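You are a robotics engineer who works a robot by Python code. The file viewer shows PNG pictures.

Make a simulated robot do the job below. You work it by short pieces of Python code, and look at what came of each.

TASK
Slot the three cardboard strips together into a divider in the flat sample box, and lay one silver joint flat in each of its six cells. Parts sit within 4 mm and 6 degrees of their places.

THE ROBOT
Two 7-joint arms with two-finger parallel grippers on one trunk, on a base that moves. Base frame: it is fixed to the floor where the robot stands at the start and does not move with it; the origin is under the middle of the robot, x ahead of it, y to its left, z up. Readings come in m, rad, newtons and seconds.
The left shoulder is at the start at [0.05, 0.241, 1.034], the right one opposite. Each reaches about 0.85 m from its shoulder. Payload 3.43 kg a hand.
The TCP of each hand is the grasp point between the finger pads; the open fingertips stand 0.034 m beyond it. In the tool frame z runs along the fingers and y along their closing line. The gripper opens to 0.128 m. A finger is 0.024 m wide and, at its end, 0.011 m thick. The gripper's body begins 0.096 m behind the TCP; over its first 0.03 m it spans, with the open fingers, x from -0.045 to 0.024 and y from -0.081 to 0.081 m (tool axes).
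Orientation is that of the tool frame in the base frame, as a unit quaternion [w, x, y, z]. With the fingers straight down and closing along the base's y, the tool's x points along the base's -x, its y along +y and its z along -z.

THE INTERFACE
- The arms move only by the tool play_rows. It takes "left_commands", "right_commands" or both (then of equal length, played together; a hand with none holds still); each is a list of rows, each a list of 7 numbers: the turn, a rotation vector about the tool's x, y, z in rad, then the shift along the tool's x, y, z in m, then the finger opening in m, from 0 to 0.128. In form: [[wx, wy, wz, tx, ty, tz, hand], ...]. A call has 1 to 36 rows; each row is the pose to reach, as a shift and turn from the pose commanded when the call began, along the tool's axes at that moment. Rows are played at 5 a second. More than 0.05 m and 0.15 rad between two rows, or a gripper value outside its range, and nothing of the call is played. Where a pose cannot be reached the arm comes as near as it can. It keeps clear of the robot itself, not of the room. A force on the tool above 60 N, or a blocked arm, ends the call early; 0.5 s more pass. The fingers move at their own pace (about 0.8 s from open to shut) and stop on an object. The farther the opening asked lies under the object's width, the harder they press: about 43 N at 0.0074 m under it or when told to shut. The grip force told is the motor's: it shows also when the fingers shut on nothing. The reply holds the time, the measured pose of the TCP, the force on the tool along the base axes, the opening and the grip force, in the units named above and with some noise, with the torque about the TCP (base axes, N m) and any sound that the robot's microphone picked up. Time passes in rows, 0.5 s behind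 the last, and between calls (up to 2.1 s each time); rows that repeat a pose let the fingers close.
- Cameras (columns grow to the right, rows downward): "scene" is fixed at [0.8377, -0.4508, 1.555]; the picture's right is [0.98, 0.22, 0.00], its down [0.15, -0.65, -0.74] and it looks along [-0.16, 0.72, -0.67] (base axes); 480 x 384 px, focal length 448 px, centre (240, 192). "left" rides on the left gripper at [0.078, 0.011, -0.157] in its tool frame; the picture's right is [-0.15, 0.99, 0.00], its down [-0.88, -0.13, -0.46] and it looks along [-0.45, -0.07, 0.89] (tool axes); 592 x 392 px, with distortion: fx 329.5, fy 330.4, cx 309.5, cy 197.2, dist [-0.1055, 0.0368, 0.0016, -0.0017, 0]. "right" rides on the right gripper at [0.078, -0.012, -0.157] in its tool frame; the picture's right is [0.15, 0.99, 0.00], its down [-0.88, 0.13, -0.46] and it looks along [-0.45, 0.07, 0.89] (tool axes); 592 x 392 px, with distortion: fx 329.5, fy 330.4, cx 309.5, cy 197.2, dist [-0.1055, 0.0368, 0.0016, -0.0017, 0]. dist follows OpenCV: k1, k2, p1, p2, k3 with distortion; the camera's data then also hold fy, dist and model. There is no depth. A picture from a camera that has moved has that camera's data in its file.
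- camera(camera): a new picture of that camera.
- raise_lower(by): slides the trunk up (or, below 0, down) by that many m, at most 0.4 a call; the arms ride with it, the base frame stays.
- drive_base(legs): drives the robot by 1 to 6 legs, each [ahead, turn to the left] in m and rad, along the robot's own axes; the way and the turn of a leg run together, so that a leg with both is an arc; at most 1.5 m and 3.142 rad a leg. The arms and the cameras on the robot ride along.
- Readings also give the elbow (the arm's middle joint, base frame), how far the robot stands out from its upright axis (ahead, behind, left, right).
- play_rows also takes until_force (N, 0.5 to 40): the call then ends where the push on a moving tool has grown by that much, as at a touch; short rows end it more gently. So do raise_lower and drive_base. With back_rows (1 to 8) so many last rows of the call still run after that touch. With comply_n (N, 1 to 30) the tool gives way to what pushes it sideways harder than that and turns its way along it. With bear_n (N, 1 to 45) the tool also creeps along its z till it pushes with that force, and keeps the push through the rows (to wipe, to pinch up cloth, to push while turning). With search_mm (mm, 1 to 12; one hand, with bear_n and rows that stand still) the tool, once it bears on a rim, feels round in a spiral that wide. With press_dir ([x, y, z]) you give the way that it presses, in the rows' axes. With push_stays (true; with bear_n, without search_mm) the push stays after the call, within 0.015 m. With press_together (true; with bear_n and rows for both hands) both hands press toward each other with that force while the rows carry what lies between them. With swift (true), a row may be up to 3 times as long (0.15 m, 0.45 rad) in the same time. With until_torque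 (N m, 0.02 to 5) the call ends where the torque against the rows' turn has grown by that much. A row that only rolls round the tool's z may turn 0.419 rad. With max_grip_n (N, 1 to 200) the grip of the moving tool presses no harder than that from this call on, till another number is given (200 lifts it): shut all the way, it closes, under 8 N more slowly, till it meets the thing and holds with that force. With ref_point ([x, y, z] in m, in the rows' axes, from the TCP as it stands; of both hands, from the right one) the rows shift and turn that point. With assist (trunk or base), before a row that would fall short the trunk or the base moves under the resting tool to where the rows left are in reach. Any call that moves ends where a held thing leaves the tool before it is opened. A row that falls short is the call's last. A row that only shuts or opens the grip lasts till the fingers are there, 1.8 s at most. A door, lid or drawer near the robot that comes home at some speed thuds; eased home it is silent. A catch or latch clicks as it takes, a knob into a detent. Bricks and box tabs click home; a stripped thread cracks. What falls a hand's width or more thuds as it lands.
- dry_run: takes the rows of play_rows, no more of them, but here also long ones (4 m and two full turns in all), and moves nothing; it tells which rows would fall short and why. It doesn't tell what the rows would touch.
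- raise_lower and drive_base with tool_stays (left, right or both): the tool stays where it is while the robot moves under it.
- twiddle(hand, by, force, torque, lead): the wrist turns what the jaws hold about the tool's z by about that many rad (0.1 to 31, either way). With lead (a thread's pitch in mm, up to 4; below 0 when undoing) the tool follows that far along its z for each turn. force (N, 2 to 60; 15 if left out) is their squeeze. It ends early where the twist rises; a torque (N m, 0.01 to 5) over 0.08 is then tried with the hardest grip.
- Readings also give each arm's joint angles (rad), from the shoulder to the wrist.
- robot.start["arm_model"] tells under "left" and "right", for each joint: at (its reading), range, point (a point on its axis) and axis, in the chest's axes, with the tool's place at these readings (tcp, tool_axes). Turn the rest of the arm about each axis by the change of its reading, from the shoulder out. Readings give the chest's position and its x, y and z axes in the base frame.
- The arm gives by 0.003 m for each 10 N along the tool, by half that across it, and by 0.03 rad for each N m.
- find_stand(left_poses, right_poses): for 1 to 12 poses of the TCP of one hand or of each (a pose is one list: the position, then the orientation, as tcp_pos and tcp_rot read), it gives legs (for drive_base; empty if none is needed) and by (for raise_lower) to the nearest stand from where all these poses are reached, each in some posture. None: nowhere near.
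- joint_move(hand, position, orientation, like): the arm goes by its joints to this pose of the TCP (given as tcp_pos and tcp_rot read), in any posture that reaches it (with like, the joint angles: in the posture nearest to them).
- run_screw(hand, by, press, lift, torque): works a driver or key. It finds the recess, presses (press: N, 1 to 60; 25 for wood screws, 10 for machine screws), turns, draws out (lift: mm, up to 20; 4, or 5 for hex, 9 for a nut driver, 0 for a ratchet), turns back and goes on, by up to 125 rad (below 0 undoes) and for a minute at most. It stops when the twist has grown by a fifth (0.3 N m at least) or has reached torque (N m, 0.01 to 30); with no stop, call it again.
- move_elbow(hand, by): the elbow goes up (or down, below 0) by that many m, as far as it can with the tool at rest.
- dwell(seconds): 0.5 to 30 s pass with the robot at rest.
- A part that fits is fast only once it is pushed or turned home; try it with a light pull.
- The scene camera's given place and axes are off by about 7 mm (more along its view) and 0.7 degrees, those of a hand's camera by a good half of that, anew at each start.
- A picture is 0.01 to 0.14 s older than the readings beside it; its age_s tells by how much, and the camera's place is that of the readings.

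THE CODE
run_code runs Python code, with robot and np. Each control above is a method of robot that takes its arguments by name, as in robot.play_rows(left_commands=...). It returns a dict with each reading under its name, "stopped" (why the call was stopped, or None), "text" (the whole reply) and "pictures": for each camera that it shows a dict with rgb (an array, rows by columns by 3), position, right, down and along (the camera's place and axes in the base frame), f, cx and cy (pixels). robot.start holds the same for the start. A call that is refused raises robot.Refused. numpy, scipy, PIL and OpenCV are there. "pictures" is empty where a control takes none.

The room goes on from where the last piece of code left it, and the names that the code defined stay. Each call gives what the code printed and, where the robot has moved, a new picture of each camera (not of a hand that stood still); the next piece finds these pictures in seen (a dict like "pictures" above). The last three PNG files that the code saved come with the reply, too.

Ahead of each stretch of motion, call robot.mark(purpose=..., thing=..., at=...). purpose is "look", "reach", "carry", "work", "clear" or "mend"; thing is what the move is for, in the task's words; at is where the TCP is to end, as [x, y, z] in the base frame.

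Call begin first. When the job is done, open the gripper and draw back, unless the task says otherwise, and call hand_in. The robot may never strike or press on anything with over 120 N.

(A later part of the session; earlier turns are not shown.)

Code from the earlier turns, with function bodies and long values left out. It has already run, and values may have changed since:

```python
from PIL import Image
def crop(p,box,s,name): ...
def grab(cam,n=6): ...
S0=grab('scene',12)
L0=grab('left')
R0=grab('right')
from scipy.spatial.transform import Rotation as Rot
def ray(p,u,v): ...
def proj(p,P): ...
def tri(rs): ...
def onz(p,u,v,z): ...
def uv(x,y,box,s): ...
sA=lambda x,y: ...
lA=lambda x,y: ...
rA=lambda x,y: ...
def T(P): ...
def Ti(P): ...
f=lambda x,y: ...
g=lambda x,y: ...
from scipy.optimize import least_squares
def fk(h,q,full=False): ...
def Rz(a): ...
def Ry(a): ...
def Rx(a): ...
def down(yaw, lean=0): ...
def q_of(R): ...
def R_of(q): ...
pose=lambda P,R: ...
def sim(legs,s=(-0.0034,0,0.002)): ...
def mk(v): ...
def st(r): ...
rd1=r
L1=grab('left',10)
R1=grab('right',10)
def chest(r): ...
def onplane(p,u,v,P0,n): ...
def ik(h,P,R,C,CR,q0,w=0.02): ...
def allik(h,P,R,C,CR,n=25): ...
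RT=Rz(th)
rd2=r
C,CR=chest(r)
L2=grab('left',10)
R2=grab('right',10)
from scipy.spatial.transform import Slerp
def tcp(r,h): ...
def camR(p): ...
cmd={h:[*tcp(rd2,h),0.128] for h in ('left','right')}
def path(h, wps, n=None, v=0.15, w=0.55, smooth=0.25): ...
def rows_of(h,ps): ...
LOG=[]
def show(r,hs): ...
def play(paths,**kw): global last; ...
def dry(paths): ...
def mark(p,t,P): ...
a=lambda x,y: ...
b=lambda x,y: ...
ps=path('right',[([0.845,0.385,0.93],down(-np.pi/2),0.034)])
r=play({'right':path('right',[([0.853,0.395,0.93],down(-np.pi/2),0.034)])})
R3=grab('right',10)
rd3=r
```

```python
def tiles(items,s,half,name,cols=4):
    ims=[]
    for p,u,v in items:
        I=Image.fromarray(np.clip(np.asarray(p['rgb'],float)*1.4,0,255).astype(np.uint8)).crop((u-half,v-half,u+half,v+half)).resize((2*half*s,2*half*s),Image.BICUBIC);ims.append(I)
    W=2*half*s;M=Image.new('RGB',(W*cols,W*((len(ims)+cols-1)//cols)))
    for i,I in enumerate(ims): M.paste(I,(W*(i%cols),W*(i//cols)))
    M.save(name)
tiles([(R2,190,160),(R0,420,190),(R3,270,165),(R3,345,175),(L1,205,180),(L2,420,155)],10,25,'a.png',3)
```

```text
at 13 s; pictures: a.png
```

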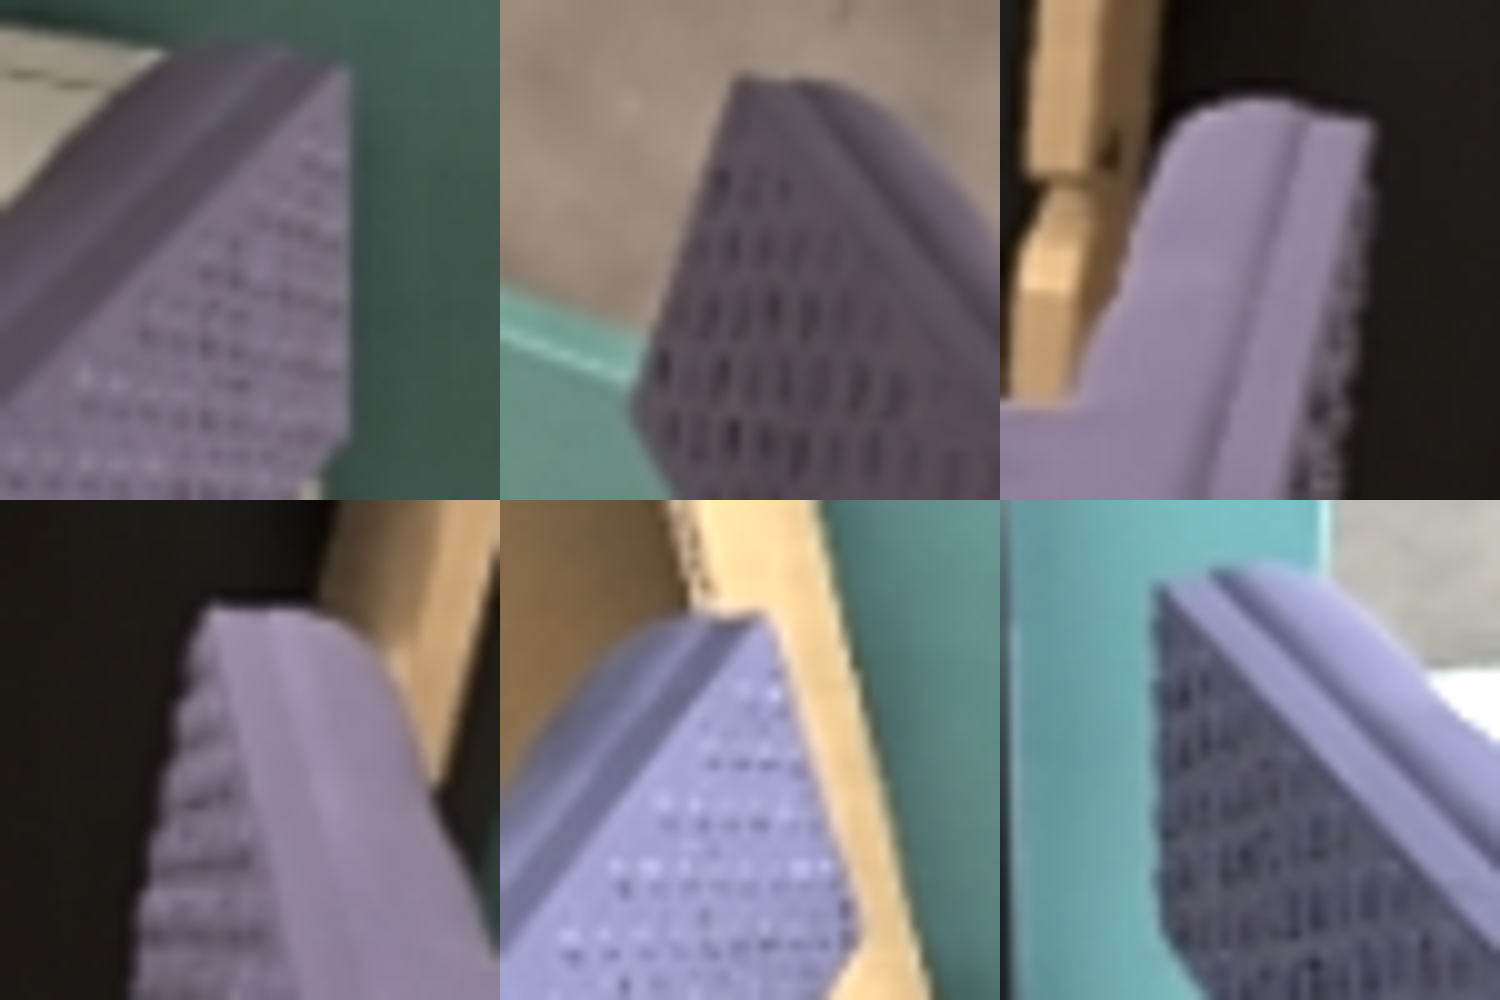

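```python
def orth(M):
    u,s,vt=np.linalg.svd(M);return u@vt
MNT={'right':(np.array([0.0781,-0.0116,-0.157]),orth(np.array([[0.14685,0.98916,0],[-0.8804,0.1308,-0.4557],[-0.4508,0.0668,0.8901]]).T)),
     'left':(np.array([0.0781,0.0116,-0.157]),orth(np.array([[-0.14685,0.98916,0],[-0.8804,-0.1308,-0.4557],[-0.4508,-0.0668,0.8901]]).T))}
V={}
def addv(n,p,h):
    p=dict(p);p['h']=h;p['Rc']=RT.T@camR(p);p['Pc']=T(p['position'])
    if h!='scene':
        p['Rt']=p['Rc']@MNT[h][1].T;p['Pt']=p['Pc']-p['Rt']@MNT[h][0]
    V[n]=p;return p
for n,p,h in [('S0',S0,'scene'),('L0',L0,'left'),('L1',L1,'left'),('L2',L2,'left'),('R0',R0,'right'),('R1',R1,'right'),('R2',R2,'right'),('R3',R3,'right')]: addv(n,p,h)
print(V['R3']['Pt'],Rot.from_matrix(V['R3']['Rt']@(RT.T@cmd['right'][1]).T).as_rotvec())
X={};PRI={}
def par(n,v,s):
    X[n]=np.atleast_1d(np.array(v,float));PRI[n]=(X[n].copy(),np.broadcast_to(np.array(s,float),X[n].shape))
par('right',np.zeros(6),[.0025]*3+[.005]*3);par('left',np.zeros(6),[.0025]*3+[.005]*3);par('scene',np.zeros(6),[.006]*3+[.008]*3)
par('box',[.677,.315,-.02],[.05,.05,.1]);par('boxd',[.154,.248,.004,.83,.78,.784],[.02,.02,.0003,.02,.02,.02])
par('sd',[.246,.152,.004,.045,.786],[.02,.02,.0003,.01,.02])
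par('s',[.81,.34,0,0],[.05,.05,.05,.03]);par('l1',[.853,.34,0,0],[.05,.05,.05,.03]);par('l2',[.897,.34,0,0],[.05,.05,.05,.03])
par('sc1',[.78,.25,.787],.1);par('sc2',[.78,.43,.787],.1);par('fin',[.012,.034,0],[.001,.0007,.0005])
def campose(X,v):
    p=V[v];c=X[p['h']];return p['Pc']+p['Rc']@c[:3],p['Rc']@Rot.from_rotvec(c[3:]).as_matrix()
def vp(X,v):
    P,R=campose(X,v);p=V[v];q={k:p[k] for k in ('f','cx','cy','fy','dist') if k in p};q.update(position=P,right=R[:,0],down=R[:,1],along=R[:,2]);return q
def boxp(X,sx,sy,outer,lev,key='box'):
    W,L,t,zt_,zb,zf=X['boxd'];b=X[key]
    return np.array([b[0],b[1],0])+Rz(b[2])@np.array([sx*(W/2+outer*t),sy*(L/2+outer*t),dict(t=zt_,b=zb,f=zf)[lev]])
def strp(X,k,sx,sy,top):
    LL,LS,t,H,zb=X['sd'];s=X[k];L=LS if k=='s' else LL
    return np.array([s[0],s[1],zb])+Rz(s[2])@Ry(s[3])@np.array([sx*t/2,sy*L/2,top*H])
def finp(X,v,sx,sy,w):
    f=X['fin'];return V[v]['Pt']+V[v]['Rt']@np.array([sx*f[0],sy*(w/2+f[2]),f[1]])
OBS=[]
def ob(v,box,s,lst,sig=0.5):
    for fn,args,xy in lst: OBS.append((v,fn,args,np.array(uv(*xy,box,s)),sig))
B,Sx,PT=boxp,strp,(lambda X,k:X[k])
ob('R1',(195,0),5,[(B,(-1,-1,1,'t'),(143,22)),(B,(-1,1,1,'t'),(1417,317)),(B,(1,-1,1,'t'),(75,822)),(B,(1,-1,0,'f'),(147,738))])
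ob('R1',(220,170),7,[(Sx,('s',-1,-1,0),(393,180)),(Sx,('s',1,-1,1),(359,319)),(Sx,('s',1,1,1),(1219,444)),(Sx,('s',-1,1,0),(1172,300)),(Sx,('l1',-1,-1,0),(130,342)),(Sx,('l1',1,-1,1),(79,486)),(Sx,('l1',1,1,1),(1384,668)),(Sx,('l1',-1,1,0),(1330,516)),(Sx,('l2',1,-1,1),(64,673)),(Sx,('l2',1,1,1),(1312,840)),(Sx,('l2',-1,1,0),(1266,686)),(PT,('sc1',),(322,148)),(PT,('sc2',),(1244,291))])
ob('R2',(180,0),3.5,[(B,(1,-1,1,'t'),(102,207)),(B,(1,1,1,'t'),(951,393)),(B,(1,-1,0,'f'),(160,181)),(B,(1,1,0,'f'),(892,346)),(PT,('sc1',),(320,365)),(PT,('sc2',),(836,462)),(Sx,('s',1,-1,1),(345,432)),(Sx,('s',1,1,1),(829,521)),(Sx,('l1',1,-1,1),(180,542)),(Sx,('l2',1,-1,1),(170,665))])
ob('L2',(0,0),3.3,[(B,(-1,1,1,'t'),(556,156)),(B,(1,1,1,'t'),(645,546)),(B,(1,-1,1,'t'),(139,594)),(B,(-1,1,1,'b'),(600,152)),(B,(1,1,1,'b'),(678,507)),(B,(1,-1,0,'f'),(204,548)),(PT,('sc1',),(339,624)),(Sx,('l1',1,-1,1),(276,759)),(Sx,('l1',1,1,1),(737,714)),(Sx,('l2',1,-1,1),(309,830)),(Sx,('l2',1,1,1),(757,791)),(Sx,('s',1,-1,1),(322,676))])
ob('R3',(0,0),2.6,[(B,(1,1,1,'t'),(512,136)),(B,(1,1,1,'b'),(556,126)),(B,(-1,-1,0,'f'),(168,686)),(PT,('sc2',),(667,185)),(Sx,('l1',-1,1,1),(838,101)),(Sx,('l1',1,1,1),(861,104)),(Sx,('l1',-1,-1,1),(730,801)),(Sx,('l1',1,-1,1),(742,803)),(Sx,('l2',1,1,1),(1025,136)),(Sx,('l2',-1,1,0),(979,126)),(Sx,('s',-1,1,1),(655,254)),(Sx,('s',1,1,0),(692,232))])
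ob('S0',(170,130),5,[(B,(-1,-1,1,'t'),(82,737)),(B,(1,-1,1,'t'),(455,885)),(B,(1,1,1,'t'),(686,447)),(B,(-1,1,1,'t'),(358,345)),(B,(1,-1,1,'b'),(455,955)),(PT,('sc1',),(617,858)),(Sx,('s',0,1,1),(765,511)),(Sx,('s',0,-1,1),(651,775)),(Sx,('l1',0,1,1),(888,470)),(Sx,('l1',0,-1,1),(727,910)),(Sx,('l2',0,1,1),(985,500)),(Sx,('l2',0,-1,1),(845,952))],0.7)
ob('L0',(170,220),6,[(B,(-1,-1,1,'t'),(283,303)),(B,(-1,-1,1,'b'),(322,200)),(B,(-1,1,1,'b'),(1128,262))])
ob('R0',(290,180),6,[(B,(-1,-1,1,'t'),(570,470)),(B,(-1,-1,1,'b'),(535,340))])
F=finp
ob('R2',(165,135),10,[(F,('R2',1,-1,.128),(352,62)),(F,('R2',-1,-1,.128),(350,432))],.4)
ob('R0',(395,165),10,[(F,('R0',1,1,.128),(236,73)),(F,('R0',-1,1,.128),(128,412))],.4)
ob('R3',(245,140),10,[(F,('R3',1,-1,.0335),(377,119))],.4)
ob('R3',(320,150),10,[(F,('R3',1,1,.0335),(207,103))],.4)
ob('L1',(180,155),10,[(F,('L1',1,-1,.128),(267,110)),(F,('L1',-1,-1,.128),(364,432))],.4)
ob('L2',(395,130),10,[(F,('L2',1,1,.128),(153,84)),(F,('L2',-1,1,.128),(160,440))],.4)
EXTRA=[]
def solve(keys=None,verbose=True):
    keys=keys or list(X);sz=[len(X[k]) for k in keys]
    def unpack(x):
        Y=dict(X);i=0
        for k,n in zip(keys,sz): Y[k]=x[i:i+n];i+=n
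        return Y
    def res(x):
        Y=unpack(x);cams={v:vp(Y,v) for v in V}
        r=[(proj(cams[v],fn(Y,*a))[0]-o)/s for v,fn,a,o,s in OBS]
        r+=[(Y[k]-PRI[k][0])/PRI[k][1] for k in keys]
        r+=[e(Y,cams) for e in EXTRA]
        return np.concatenate(r)
    s=least_squares(res,np.concatenate([X[k] for k in keys]),x_scale=1e-3,loss='soft_l1',f_scale=2)
    X.update(unpack(s.x));sd=unpack(np.sqrt(np.diag(np.linalg.inv(s.jac.T@s.jac))))
    if verbose:
        for k in keys: print(k,X[k],'+-',sd[k])
        e=np.array([proj(vp(X,v),fn(X,*a))[0]-o for v,fn,a,o,s_ in OBS]);print('rms',np.sqrt((e**2).mean()))
        for (v,fn,a,o,s_),ee in zip(OBS,e):
            if np.abs(ee).max()>1.0: print(v,a,ee)
solve()
```

```text
[0.8524 0.3938 0.9303] [-0.0002 -0.0034 -0.0023]
right [ 0.0001 -0.0027  0.01    0.0027  0.0032 -0.003 ] +- [0.0003 0.0005 0.0009 0.0021 0.0011 0.0012]
left [ 0.0005  0.002  -0.0039  0.0037 -0.0002 -0.0043] +- [0.0003 0.0005 0.001  0.0016 0.001  0.0012]
scene [ 0.0046 -0.0032 -0.0105  0.0079  0.006   0.0063] +- [0.0043 0.0045 0.0033 0.0046 0.0043 0.0039]
box [ 0.6764  0.3195 -0.0353] +- [0.0003 0.0003 0.0012]
boxd [0.1591 0.2535 0.0044 0.8299 0.7783 0.7833] +- [0.0006 0.0007 0.0003 0.0011 0.0014 0.0014]
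sd [0.2522 0.1575 0.005  0.0452 0.7859] +- [0.0005 0.0005 0.0003 0.0009 0.0015]
s [ 0.809   0.3423 -0.0041 -0.0011] +- [0.0004 0.0003 0.0033 0.0101]
l1 [ 0.8541  0.3421 -0.0064 -0.015 ] +- [0.0007 0.0003 0.0019 0.0155]
l2 [ 0.8998  0.3415 -0.0071 -0.0205] +- [0.0005 0.0003 0.0028 0.0123]
sc1 [0.8011 0.2504 0.7876] +- [0.0006 0.0006 0.0016]
sc2 [0.8024 0.435  0.7877] +- [0.0004 0.0004 0.0016]
fin [0.0118 0.034  0.0006] +- [0.0001 0.0007 0.0002]
rms 0.5557447652000519
R1 (-1, -1, 1, 't') [1.1735 0.167 ]
R1 (1, -1, 0, 'f') [-0.0684  1.1289]
R1 ('sc2',) [1.1718 0.3924]
R2 (1, -1, 1, 't') [-0.1675 -1.4088]
R2 (1, 1, 1, 't') [-1.3769 -0.8094]
R2 (1, -1, 0, 'f') [-1.3614  0.0216]
R2 (1, 1, 0, 'f') [-1.232  -0.1013]
R2 ('s', 1, -1, 1) [-1.0528 -0.5005]
R2 ('s', 1, 1, 1) [-1.4973 -1.1531]
R3 (1, 1, 1, 'b') [1.5348 0.0888]
R3 ('l1', -1, 1, 1) [1.1206 0.0448]
S0 (1, -1, 1, 'b') [-0.1025  1.0638]
L0 (-1, -1, 1, 't') [-0.2821  1.3744]
L0 (-1, -1, 1, 'b') [-0.1719  1.2079]
R0 (-1, -1, 1, 'b') [-1.3806  0.1795]
at 13 s; pictures: none, as the robot has not moved
```

```python
for p in (seen.get('right'),rd3['pictures'].get('right'),robot.camera(camera='right')['pictures']['right'],R3):
    if p: print(T(p['position']),p['along'],p['right'])
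def vpar(v,s=1): par('n'+v,np.zeros(6),np.array([.0006]*3+[.0015]*3)*s)
for v in V:
    if V[v]['h']!='scene': vpar(v)
def toolpose(X,v):
    p=V[v];n=X.get('n'+v,np.zeros(6));return p['Pt']+n[:3],Rot.from_rotvec(n[3:]).as_matrix()@p['Rt']
def campose(X,v):
    p=V[v];c=X[p['h']]
    if p['h']=='scene': P,R=p['Pc'],p['Rc']
    else:
        Pt,Rt=toolpose(X,v);P=Pt+Rt@MNT[p['h']][0];R=Rt@MNT[p['h']][1]
    return P+R@c[:3],R@Rot.from_rotvec(c[3:]).as_matrix()
def finp2(X,v,sx,sy,w):
    f=X['fin'];Pt,Rt=toolpose(X,v);return Pt+Rt@np.array([sx*f[0],sy*(w/2+f[2]),f[1]])
OBS=[(v,finp2 if fn is finp else fn,a,o,s) for v,fn,a,o,s in OBS];F=finp2
par('fin',[.012,.034,0],[.002,.005,.002])
solve()
```

```text
[0.8405 0.4719 1.0872] [-0.0201 -0.4559 -0.8898] [ 0.9987 -0.0503  0.0033]
[0.8405 0.4719 1.0872] [-0.0201 -0.4559 -0.8898] [ 0.9987 -0.0503  0.0033]
[0.8405 0.4719 1.0872] [-0.0201 -0.4559 -0.8898] [ 0.9987 -0.0503  0.0033]
right [ 0.0006 -0.0026  0.0102  0.0002  0.0006 -0.0013] +- [0.0004 0.0011 0.0021 0.0024 0.0019 0.0014]
left [ 0.0007  0.0016 -0.0037 -0.0002 -0.0012 -0.0057] +- [0.0005 0.0011 0.0021 0.0023 0.0018 0.0015]
scene [ 0.0036 -0.0032 -0.0095  0.0081  0.0078  0.0069] +- [0.0043 0.0045 0.0036 0.0046 0.0043 0.0039]
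box [ 0.6773  0.3194 -0.0368] +- [0.0006 0.0005 0.0015]
boxd [0.1579 0.2525 0.0047 0.8308 0.7802 0.7848] +- [0.0008 0.0009 0.0004 0.0025 0.0026 0.0027]
sd [0.2519 0.1573 0.0048 0.0447 0.7876] +- [0.0006 0.0005 0.0003 0.0009 0.0027]
s [ 0.8097  0.3421 -0.0081 -0.0063] +- [0.0007 0.0005 0.0032 0.0097]
l1 [ 0.8546  0.3418 -0.009  -0.0138] +- [0.0009 0.0005 0.0021 0.0154]
l2 [ 0.9001  0.341  -0.0105 -0.0177] +- [0.0008 0.0005 0.0028 0.0123]
sc1 [0.8013 0.2501 0.7891] +- [0.0008 0.0007 0.0028]
sc2 [0.8034 0.4343 0.7878] +- [0.0007 0.0006 0.0027]
fin [0.0117 0.0326 0.0003] +- [0.0001 0.0024 0.0002]
nL0 [ 0.0003  0.      0.0003 -0.0001 -0.0015  0.0002] +- [0.0006 0.0005 0.0006 0.0014 0.0016 0.0014]
nL1 [-0.  0.  0.  0.  0. -0.] +- [0.0006 0.0006 0.0006 0.0015 0.0015 0.0015]
nL2 [-0.0006 -0.0001 -0.0002  0.0004  0.0016 -0.0008] +- [0.0006 0.0005 0.0006 0.0013 0.0016 0.0013]
nR0 [ 0.0001 -0.0001  0.     -0.0002 -0.0003 -0.0002] +- [0.0005 0.0006 0.0006 0.0014 0.0014 0.0015]
nR1 [ 0.      0.0008  0.      0.0005 -0.0001  0.0009] +- [0.0004 0.0005 0.0005 0.0014 0.0013 0.0012]
nR2 [-0.0007 -0.0008 -0.0007 -0.0014  0.0006 -0.0001] +- [0.0005 0.0005 0.0006 0.0015 0.0014 0.0012]
nR3 [ 0.0008  0.0002  0.0004 -0.0002 -0.0014 -0.0005] +- [0.0006 0.0005 0.0005 0.0014 0.0016 0.0012]
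rms 0.308128990349372
R3 ('l1', -1, 1, 1) [ 1.056  -0.1066]
at 13 s; pictures: none, as the robot has not moved
```

```python
for h in ('left','right'): PRI[h]=(np.zeros(6),np.array([.0025,.0025,.008]+[.005]*3))
PRI['scene']=(np.zeros(6),np.array([.005,.005,.015]+[.008]*3))
PRI['boxd'][1].setflags(write=True) if False else None
PRI['boxd']=(PRI['boxd'][0],np.array([.02,.02,.002,.02,.02,.02]));PRI['sd']=(PRI['sd'][0],np.array([.02,.02,.002,.01,.02]))
par('fs',[0,0],.01)
def vp(X,v):
    P,R=campose(X,v);p=V[v];q={k:p[k] for k in ('f','cx','cy','fy','dist') if k in p};q.update(position=P,right=R[:,0],down=R[:,1],along=R[:,2])
    if p['h']!='scene':
        s=1+X['fs'][int(p['h']=='right')];q['f']=q['f']*s;q['fy']=q['fy']*s
    return q
solve()
crop(R3,(290,30,400,190),8,'a.png')
```

```text
right [ 0.0006 -0.0028  0.0107  0.0008  0.0004 -0.0013] +- [0.0004 0.0013 0.0027 0.0024 0.0019 0.0014]
left [ 0.0005  0.0016 -0.0023  0.0007 -0.0003 -0.0055] +- [0.0005 0.0013 0.0028 0.0023 0.0022 0.0016]
scene [ 0.0033 -0.0027 -0.0113  0.0085  0.0078  0.007 ] +- [0.004  0.0041 0.004  0.0043 0.004  0.0039]
box [ 0.6772  0.3193 -0.0367] +- [0.0006 0.0005 0.0015]
boxd [0.1565 0.2512 0.0055 0.8301 0.7796 0.7855] +- [0.0009 0.001  0.0004 0.003  0.0031 0.0032]
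sd [0.2523 0.1575 0.0053 0.0442 0.7872] +- [0.0006 0.0006 0.0003 0.0009 0.0032]
s [ 0.8095  0.3421 -0.0089 -0.0037] +- [0.0007 0.0005 0.0032 0.01  ]
l1 [ 0.8546  0.3417 -0.0092 -0.0155] +- [0.0009 0.0005 0.002  0.0156]
l2 [ 0.9002  0.3409 -0.0105 -0.0244] +- [0.0008 0.0006 0.0028 0.0126]
sc1 [0.8012 0.2499 0.7884] +- [0.0008 0.0007 0.0032]
sc2 [0.8033 0.4344 0.7871] +- [0.0007 0.0006 0.0032]
fin [0.0117 0.0332 0.0003] +- [0.0001 0.0028 0.0002]
nL0 [ 0.0003 -0.0001  0.0003 -0.0003 -0.0012  0.    ] +- [0.0006 0.0006 0.0006 0.0014 0.0015 0.0014]
nL1 [ 0. -0.  0. -0.  0. -0.] +- [0.0006 0.0006 0.0006 0.0015 0.0015 0.0015]
nL2 [-0.0004 -0.     -0.0002  0.0007  0.0014 -0.0005] +- [0.0006 0.0005 0.0006 0.0014 0.0015 0.0013]
nR0 [ 0.0001 -0.0001 -0.     -0.0003 -0.0002 -0.0002] +- [0.0005 0.0006 0.0006 0.0014 0.0014 0.0015]
nR1 [-0.0001  0.0007  0.0002  0.0007 -0.0001  0.0009] +- [0.0005 0.0005 0.0005 0.0014 0.0013 0.0012]
nR2 [-0.0007 -0.0008 -0.0007 -0.0014  0.0008 -0.0001] +- [0.0005 0.0005 0.0006 0.0015 0.0015 0.0012]
nR3 [ 0.0008  0.0003  0.0004 -0.0005 -0.0011 -0.0005] +- [0.0006 0.0005 0.0005 0.0014 0.0016 0.0012]
fs [-0.0043 -0.0003] +- [0.0046 0.0047]
rms 0.2815623171333794
at 13 s; pictures: a.png
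```

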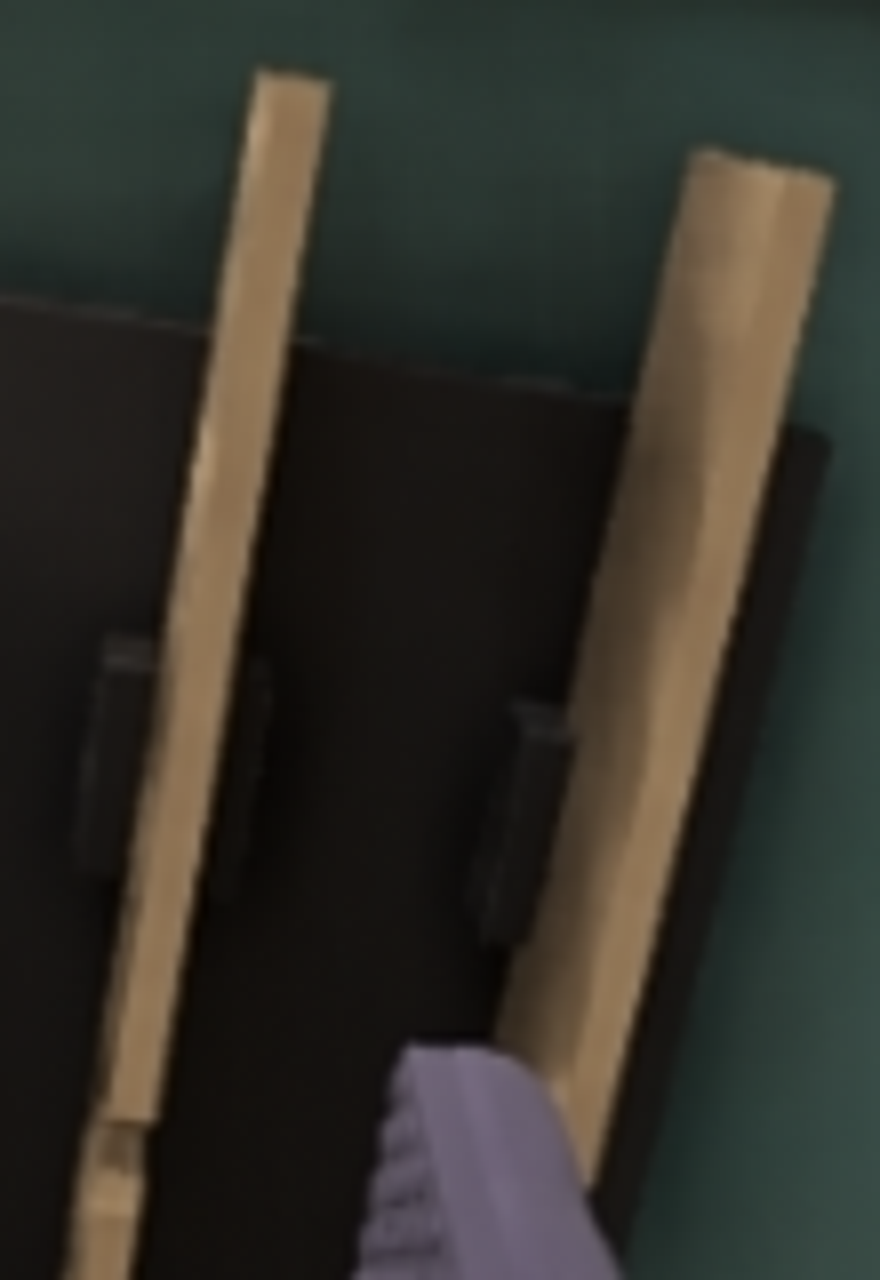

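```python
par('fs',[0,0],.0005)
solve(verbose=False)
from scipy.ndimage import map_coordinates
from PIL import ImageDraw
def samp(v,P,cam=None):
    q=proj(cam or vp(X,v),P.reshape(-1,3));im=V[v]['rgb']
    return np.stack([map_coordinates(im[:,:,c],[q[:,1],q[:,0]],order=3,mode='constant') for c in range(3)],-1).reshape(P.shape)
def prof(v,A,Bp,n,half=0.008,N=161):
    t=np.linspace(0,1,120)[:,None,None];o=np.linspace(-half,half,N)
    P=A+(Bp-A)*t+o[None,:,None]*n
    return o,samp(v,P).mean(0)
def plot(curves,name,cols=3,W=480,H=260):
    M=Image.new('RGB',(W*cols,H*((len(curves)+cols-1)//cols)),'white');d=ImageDraw.Draw(M)
    for i,(lab,o,c) in enumerate(curves):
        x0,y0=W*(i%cols),H*(i//cols);fx=lambda a:x0+10+(a-o[0])/(o[-1]-o[0])*(W-20)
        for m in range(int(np.ceil(o[0]*1e3)),int(o[-1]*1e3)+1):
            d.line([fx(m/1e3),y0+12,fx(m/1e3),y0+H-14],fill=(220,220,220));d.text((fx(m/1e3)-4,y0+H-13),str(m),fill='black')
        for k,col in enumerate(['red','green','blue']): d.line([(fx(a),y0+H-14-b*(H-26)/220) for a,b in zip(o,c[:,k])],fill=col,width=2)
        d.text((x0+10,y0),lab,fill='black')
    M.save(name)
def rimprof(v,side,t0,t1):
    Rb=Rz(X['box'][2])
    if side[0]=='x': s=1 if side[1]=='+' else -1;A,Bp,n=boxp(X,s,-1,0,'t'),boxp(X,s,1,0,'t'),Rb[:,0]*s
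    else: s=1 if side[1]=='+' else -1;A,Bp,n=boxp(X,-1,s,0,'t'),boxp(X,1,s,0,'t'),Rb[:,1]*s
    return (v+side,*prof(v,A+(Bp-A)*t0,A+(Bp-A)*t1,n))
print(X['boxd'])
plot([rimprof('R1','x-',.05,.95),rimprof('R1','x+',.05,.85),rimprof('R1','y-',.05,.95),rimprof('R1','y+',.05,.7),rimprof('R2','x+',.05,.95),rimprof('R2','y-',.7,.95),rimprof('R2','y+',.4,.95),rimprof('R3','x+',.1,.95),rimprof('R3','y+',.1,.95),rimprof('R3','x-',.05,.4),rimprof('L2','y+',.1,.95),rimprof('L2','y-',.3,.95)],'a.png')
```

```text
[0.1565 0.2511 0.0055 0.83   0.7795 0.7855]
at 13 s; pictures: a.png
```

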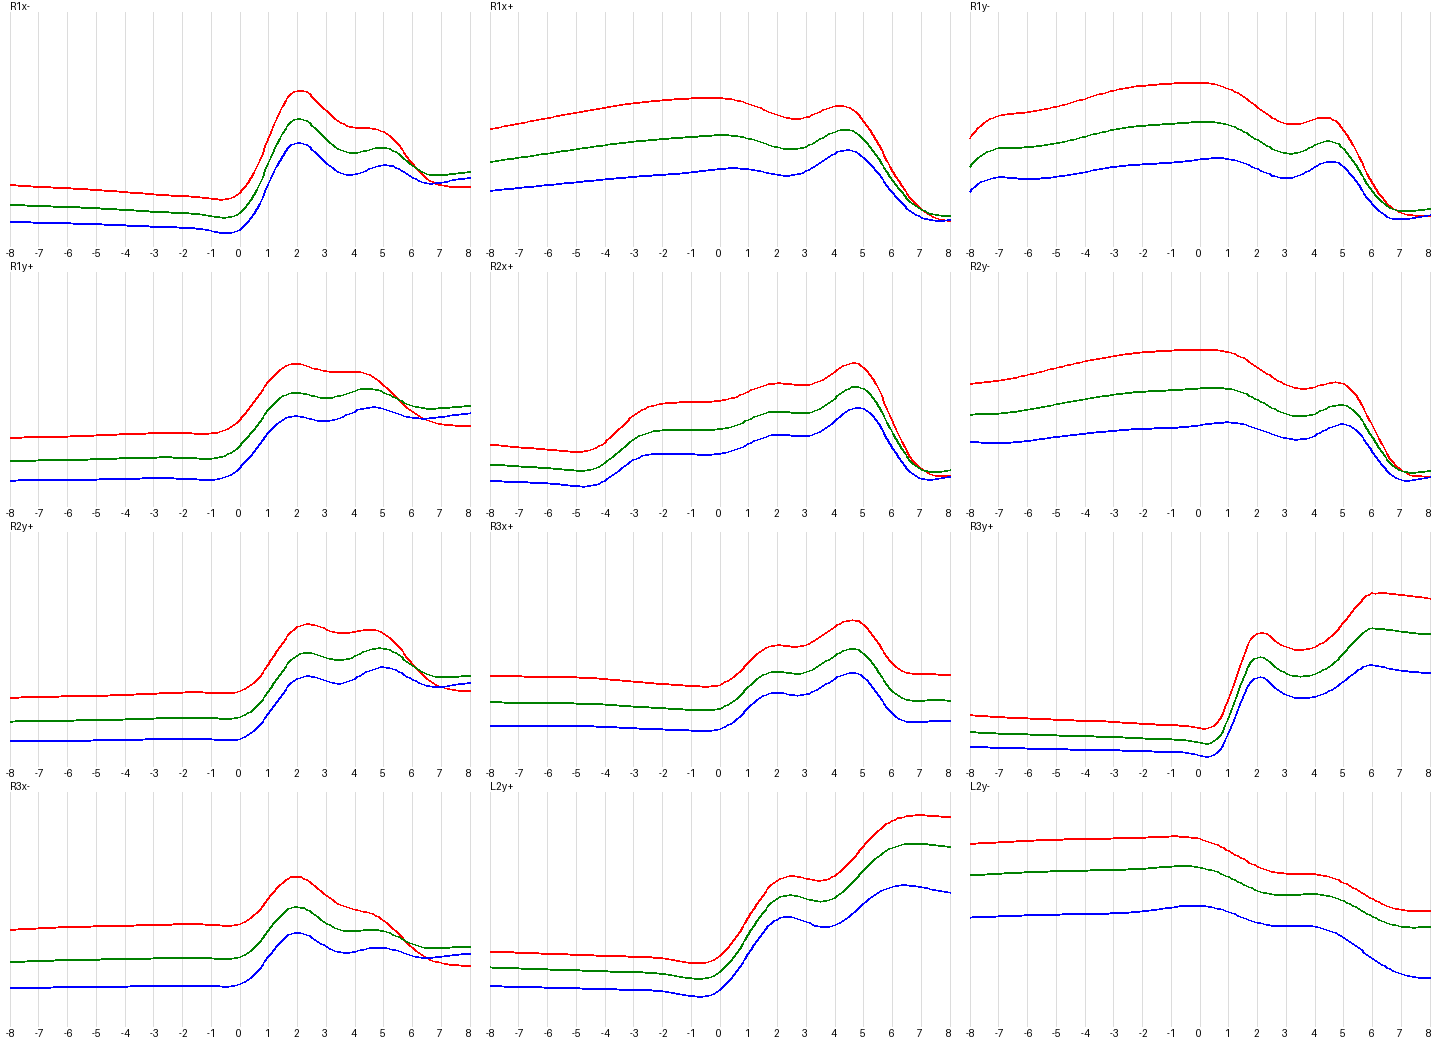

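```python
def rect(v,O,ex,ey,xr,yr,res=0.0002,grid=0.01,gain=1.3):
    xs=np.arange(xr[0],xr[1],res);ys=np.arange(yr[1],yr[0],-res)
    P=O+xs[None,:,None]*np.array(ex)+ys[:,None,None]*np.array(ey)
    I=Image.fromarray(np.clip(samp(v,P)*gain,0,255).astype(np.uint8));d=ImageDraw.Draw(I)
    for m in np.arange(np.ceil(xr[0]/grid),xr[1]/grid):
        x=(m*grid-xr[0])/res;d.line([x,0,x,8],fill='yellow');d.text((x+2,6),'%d'%round(m*grid*1e3),fill='yellow')
        for k in np.arange(np.ceil(yr[0]/grid),yr[1]/grid):
            y=(yr[1]-k*grid)/res;d.ellipse([x-1,y-1,x+1,y+1],fill='cyan')
    for k in np.arange(np.ceil(yr[0]/grid),yr[1]/grid):
        y=(yr[1]-k*grid)/res;d.text((2,y-5),'%d'%round(k*grid*1e3),fill='yellow')
    return I
def stack(ims,name,horiz=False):
    if horiz:
        M=Image.new('RGB',(sum(i.width+4 for i in ims),max(i.height for i in ims)));x=0
        for i in ims: M.paste(i,(x,0));x+=i.width+4
    else:
        M=Image.new('RGB',(max(i.width for i in ims),sum(i.height+4 for i in ims)));y=0
        for i in ims: M.paste(i,(0,y));y+=i.height+4
    M.save(name)
stack([rect('R1',strp(X,k,-1,0,0),Rz(X[k][2])[:,1],[0,0,1],(-.14,.14),(-.01,.065)) for k in ('s','l1','l2')],'a.png')
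cs=[]
for v,k in [('R1','s'),('R1','l1'),('R1','l2'),('R2','s')]:
    for sy in (-1,1):
        cs.append((v+k+str(sy),*prof(v,strp(X,k,-1,sy,.2),strp(X,k,-1,sy,.9),sy*Rz(X[k][2])[:,1])))
cs.append(('R3 l1 thick',*prof('R3',strp(X,'l1',0,.7,1),strp(X,'l1',0,.95,1),Rz(X['l1'][2])[:,0])))
cs.append(('R3 l2 thick',*prof('R3',strp(X,'l2',0,.4,1),strp(X,'l2',0,.8,1),Rz(X['l1'][2])[:,0])))
cs.append(('R3 s thick',*prof('R3',strp(X,'s',0,.5,1),strp(X,'s',0,.9,1),Rz(X['l1'][2])[:,0])))
cs.append(('R3 l1 end',*prof('R3',strp(X,'l1',-.5,1,1),strp(X,'l1',.5,1,1),Rz(X['l1'][2])[:,1])))
plot(cs,'b.png');print(X['sd'],X['l1'])
```

```text
[0.2521 0.1574 0.0053 0.0442 0.7873] [ 0.8546  0.3417 -0.0091 -0.0156]
at 13 s; pictures: a.png, b.png
```

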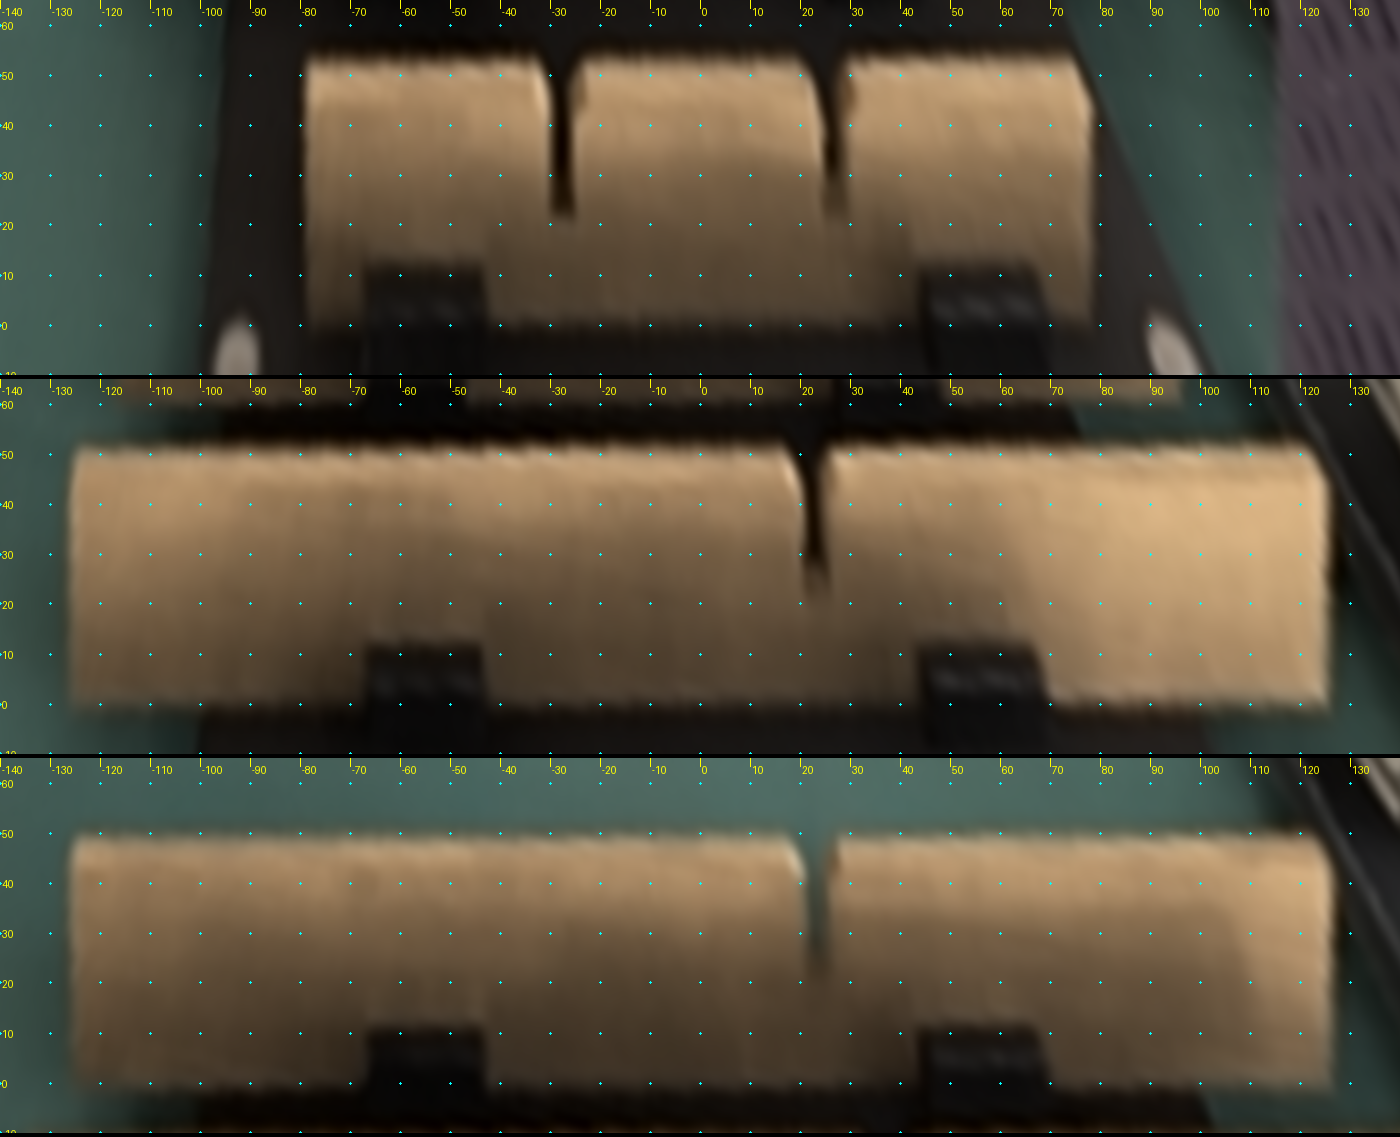

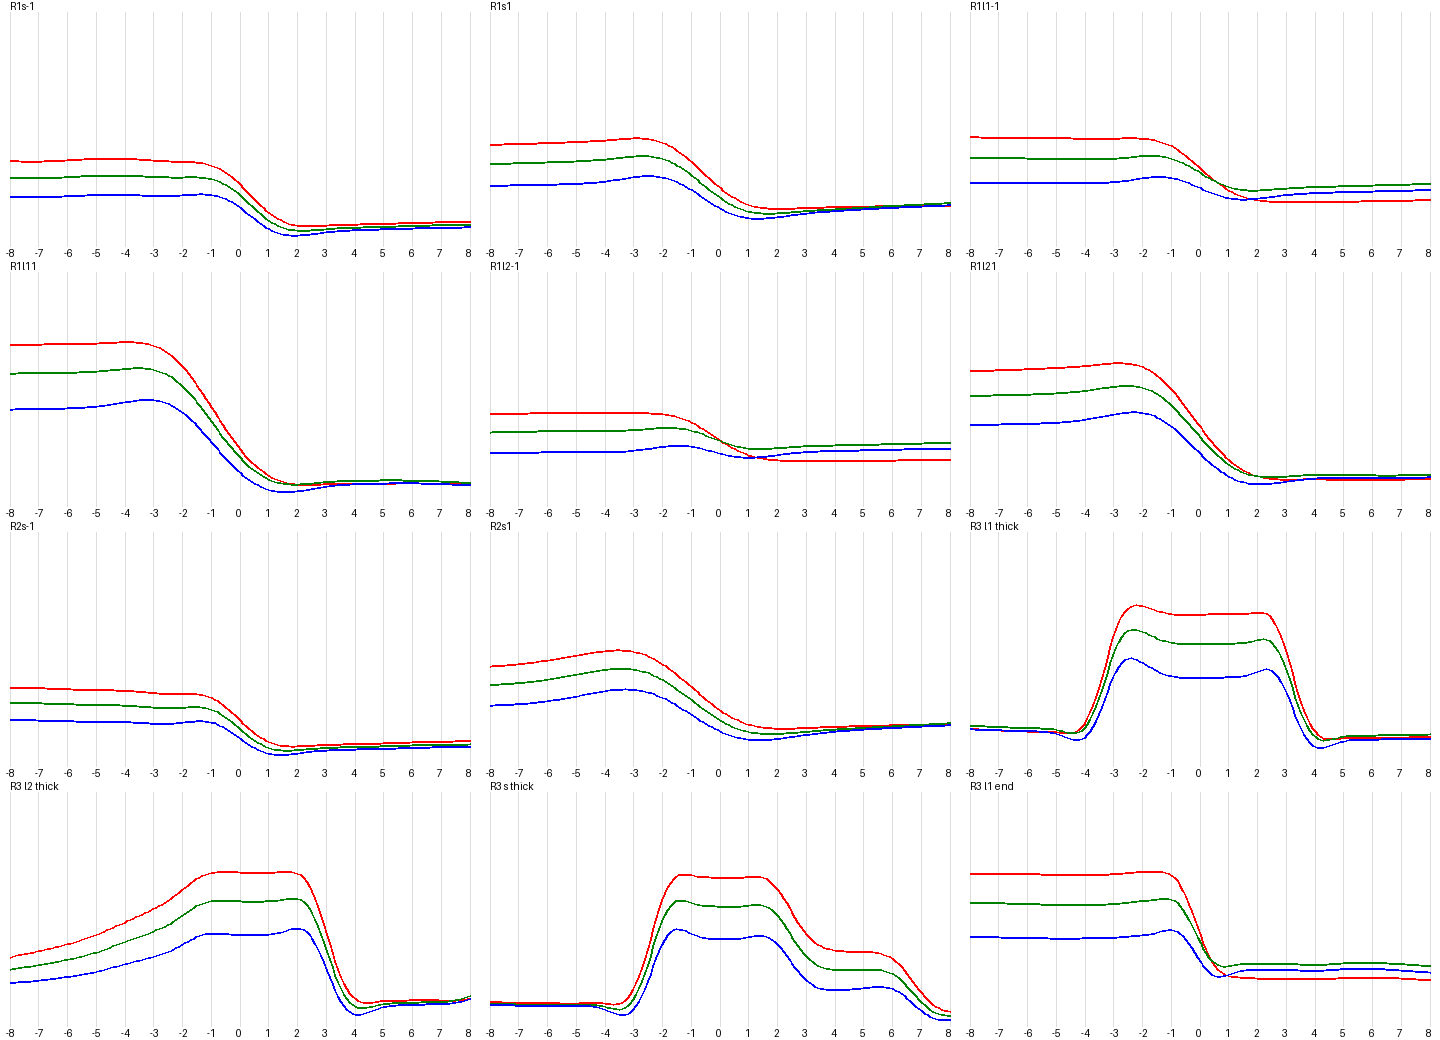

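```python
r=play({'right':path('right',[([0.8550,0.396,0.8425],down(-np.pi/2-0.009),0.022)],v=0.1)})
R4=addv('R4',grab('right',8),'right');vpar('R4');print(R4['Pt'])
crop(R4,(100,0,500,320),3.5,'a.png')
print(proj(vp(X,'R4'),np.array([strp(X,'l1',-1,1,1),strp(X,'l1',1,1,1),X['sc2'],boxp(X,1,1,1,'t')])))
```

```text
t 15.1 stopped: None chest [0.3545 0.3412 1.0332]
right T [0.855  0.3955 0.8434] err [-0.     -0.0005  0.0009] roterr [-0.     -0.     -0.0009] F [-0.374  -0.6857 -0.6   ] M [ 0.0098  0.0019 -0.02  ] grip 0.0218 0.1 q [1.831, -0.023, -1.831, 1.136, -1.222, 1.45, -0.436]
   right joints allow a turn about the tool's z of [3.665, -2.443]
[0.8553 0.3937 0.843 ]
[[324.7682  39.8615]
 [336.6885  41.8637]
 [231.5336  86.0815]
 [133.1559  62.7934]]
at 15 s; pictures: scene, right, a.png
```

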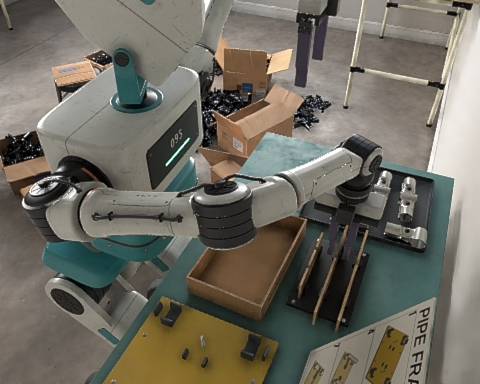

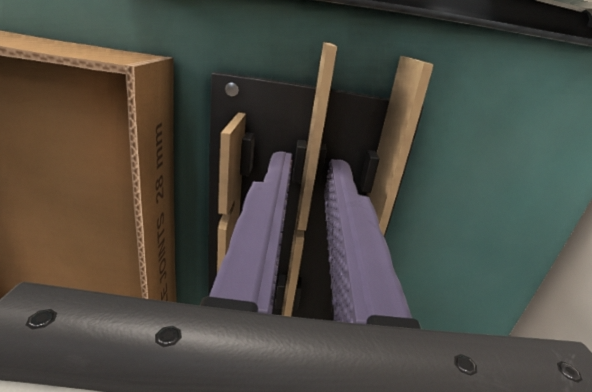

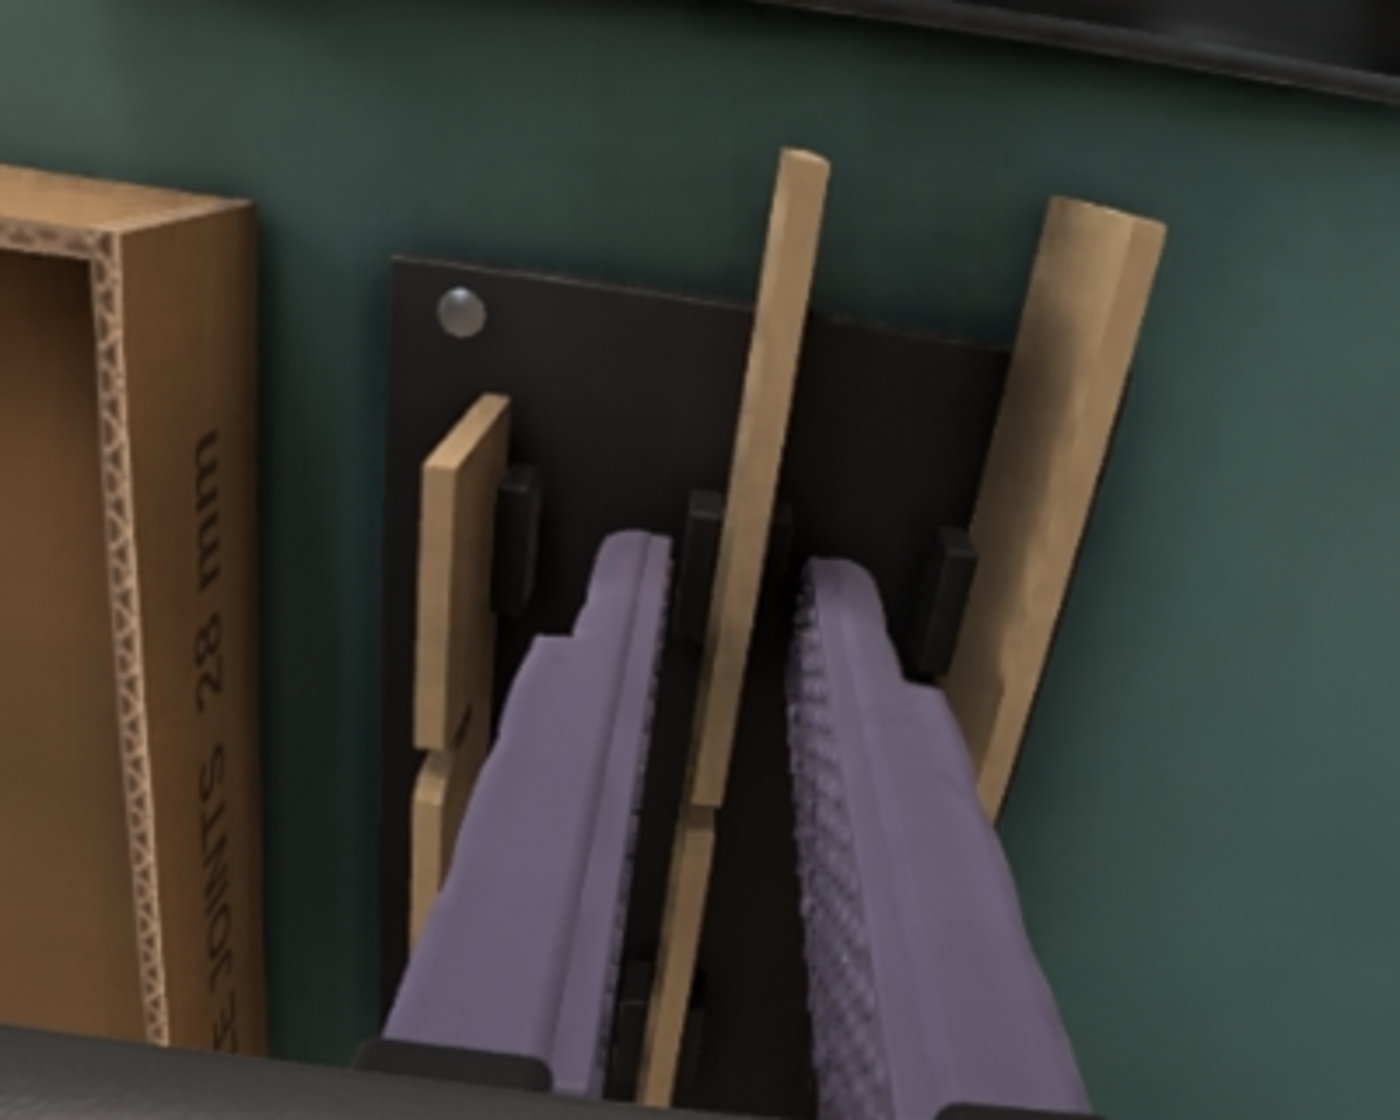

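```python
def usecmd(v,s=0.6):
    h=V[v]['h'];V[v]['Pt']=T(cmd[h][0]);V[v]['Rt']=RT.T@cmd[h][1];vpar(v,s)
usecmd('R4')
ob('R4',(100,0),3.5,[(B,(1,1,1,'t'),(120,232)),(B,(1,1,1,'b'),(253,200)),(B,(1,1,0,'t'),(90,260)),(PT,('sc2',),(462,312)),(Sx,('s',-1,1,1),(422,464)),(Sx,('s',1,1,0),(510,396)),(Sx,('l1',1,1,1),(830,161)),(Sx,('l1',-1,1,0),(783,148)),(Sx,('l2',1,1,1),(1166,226)),(Sx,('l2',-1,1,0),(1051,196)),(F,('R4',1,-1,.022),(671,538)),(F,('R4',1,1,.022),(808,558))],.4)
for v in ['L0','L1','L2','R0','R1','R2','R3']: PRI['n'+v]=(np.zeros(6),np.array([.001]*3+[.002]*3))
solve()
def BX(x,y,z): b=X['box'];return np.array([b[0],b[1],0])+Rz(b[2])@np.array([x,y,z])
def hold(h,g,n=1): return [(cmd[h][0],cmd[h][1],g)]*n
r=play({'right':hold('right',0.0)},max_grip_n=25)
```

```text
right [ 0.0003 -0.0029  0.0104 -0.0004  0.0023 -0.0011] +- [0.0004 0.0013 0.0026 0.002  0.0019 0.0014]
left [ 0.0004  0.0016 -0.0035  0.      0.0004 -0.0056] +- [0.0005 0.0013 0.0026 0.0025 0.0022 0.0016]
scene [ 0.0034 -0.0027 -0.0101  0.0085  0.0079  0.0066] +- [0.004  0.0041 0.0039 0.0043 0.004  0.0038]
box [ 0.6771  0.32   -0.0361] +- [0.0004 0.0005 0.0016]
boxd [0.1585 0.2534 0.0045 0.8294 0.7805 0.7831] +- [0.0006 0.0006 0.0002 0.0029 0.003  0.003 ]
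sd [0.2522 0.1575 0.0052 0.0444 0.7867] +- [0.0006 0.0005 0.0003 0.0007 0.003 ]
s [ 0.8092  0.3427 -0.0086  0.0053] +- [0.0005 0.0005 0.0031 0.0074]
l1 [ 0.8549  0.3423 -0.0095 -0.0224] +- [0.0005 0.0005 0.0019 0.0082]
l2 [ 0.9001  0.3416 -0.0097 -0.0232] +- [0.0006 0.0005 0.0027 0.0088]
sc1 [0.8013 0.2506 0.7877] +- [0.0007 0.0007 0.0032]
sc2 [0.8032 0.4351 0.7868] +- [0.0004 0.0004 0.003 ]
fin [0.0117 0.033  0.0003] +- [0.0001 0.0028 0.0002]
nL0 [ 0.0003 -0.      0.0006 -0.     -0.0013 -0.    ] +- [0.0009 0.0009 0.001  0.0018 0.0019 0.0018]
nL1 [ 0. -0. -0.  0.  0. -0.] +- [0.001 0.001 0.001 0.002 0.002 0.002]
nL2 [-0.001   0.0002 -0.0003  0.0007  0.0016 -0.0007] +- [0.0009 0.0007 0.0009 0.0017 0.002  0.0017]
nR0 [ 0.     -0.0003 -0.0002 -0.0005 -0.0002 -0.0002] +- [0.0008 0.0009 0.0009 0.0019 0.0019 0.0019]
nR1 [-0.0002  0.0011 -0.0004 -0.0002  0.0003  0.0008] +- [0.0006 0.0006 0.0007 0.0017 0.0017 0.0013]
nR2 [-0.0008 -0.0007 -0.0014 -0.0011  0.0003 -0.    ] +- [0.0006 0.0007 0.0008 0.0019 0.0019 0.0015]
nR3 [ 0.0004  0.0009 -0.0001  0.0003 -0.0013 -0.0009] +- [0.0004 0.0004 0.0006 0.0018 0.0019 0.0014]
fs [-0.      0.0001] +- [0.0005 0.0005]
nR4 [ 0.0001 -0.0001  0.0002 -0.0002 -0.0003  0.0002] +- [0.0003 0.0003 0.0003 0.0009 0.0009 0.0009]
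rms 0.31203397970791263
t 16.1 stopped: None chest [0.3545 0.3412 1.0332]
right T [0.855  0.3955 0.8436] err [-0.     -0.0005  0.0011] roterr [-0.     -0.     -0.0009] F [ 0.234  -0.6673 -0.5   ] M [ 0.0392  0.0078 -0.01  ] grip 0.0033 40.0 q [1.833, -0.023, -1.831, 1.136, -1.22, 1.45, -0.436]
   left_mean force [0.4, -0.14, -0.21]
   right_mean force [-0.01, -0.09, -0.14]
   right joints allow a turn about the tool's z of [3.665, -2.443]
at 16 s; pictures: scene, right
```

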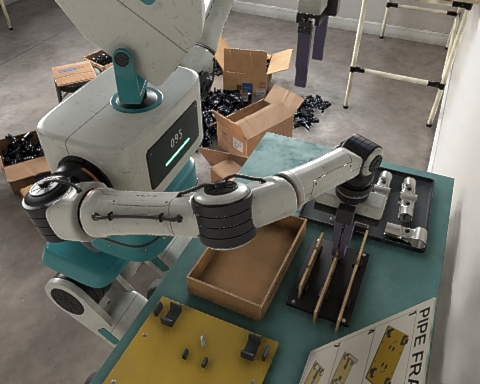

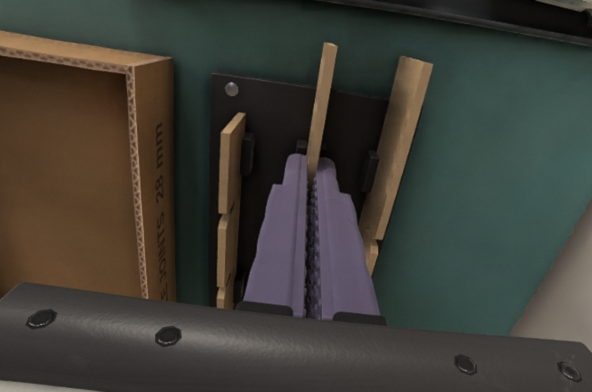

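```python
R4c=grab('right',4)
gy=0.396-X['l1'][1];by=X['box'][2]
Rg=cmd['right'][1];Rp_=down(-np.pi/2+by)
mark('carry','first long cardboard strip',BX(-0.02725,gy,0.840))
ps=path('right',[([0.855,0.396,0.918],Rg,0),(BX(-0.02725,gy,0.915),Rp_,0),(BX(-0.02725,gy,0.892),Rp_,0)],v=0.12,smooth=0.2)
dry({'right':ps})
r=play({'right':ps})
R5=addv('R5',grab('right',8),'right');print(R5['Pt']);usecmd('R5')
crop(R5,(130,0,592,340),3.2,'a.png')
```

```text
every row is in reach
t 19.5 stopped: None chest [0.3545 0.3412 1.033 ]
right T [0.6523 0.3719 0.8925] err [ 0.0005 -0.0027  0.0005] roterr [ 0.0011  0.0043 -0.0023] F [ 0.0602  0.7255 -1.    ] M [ 0.0118 -0.0079  0.    ] grip 0.0034 26.8 q [2.093, 0.154, -1.709, 1.944, -1.096, 1.347, 0.188]
   right joints allow a turn about the tool's z of [3.84, -3.316]
[0.6518 0.3718 0.8932]
at 20 s; pictures: scene, right, a.png
```

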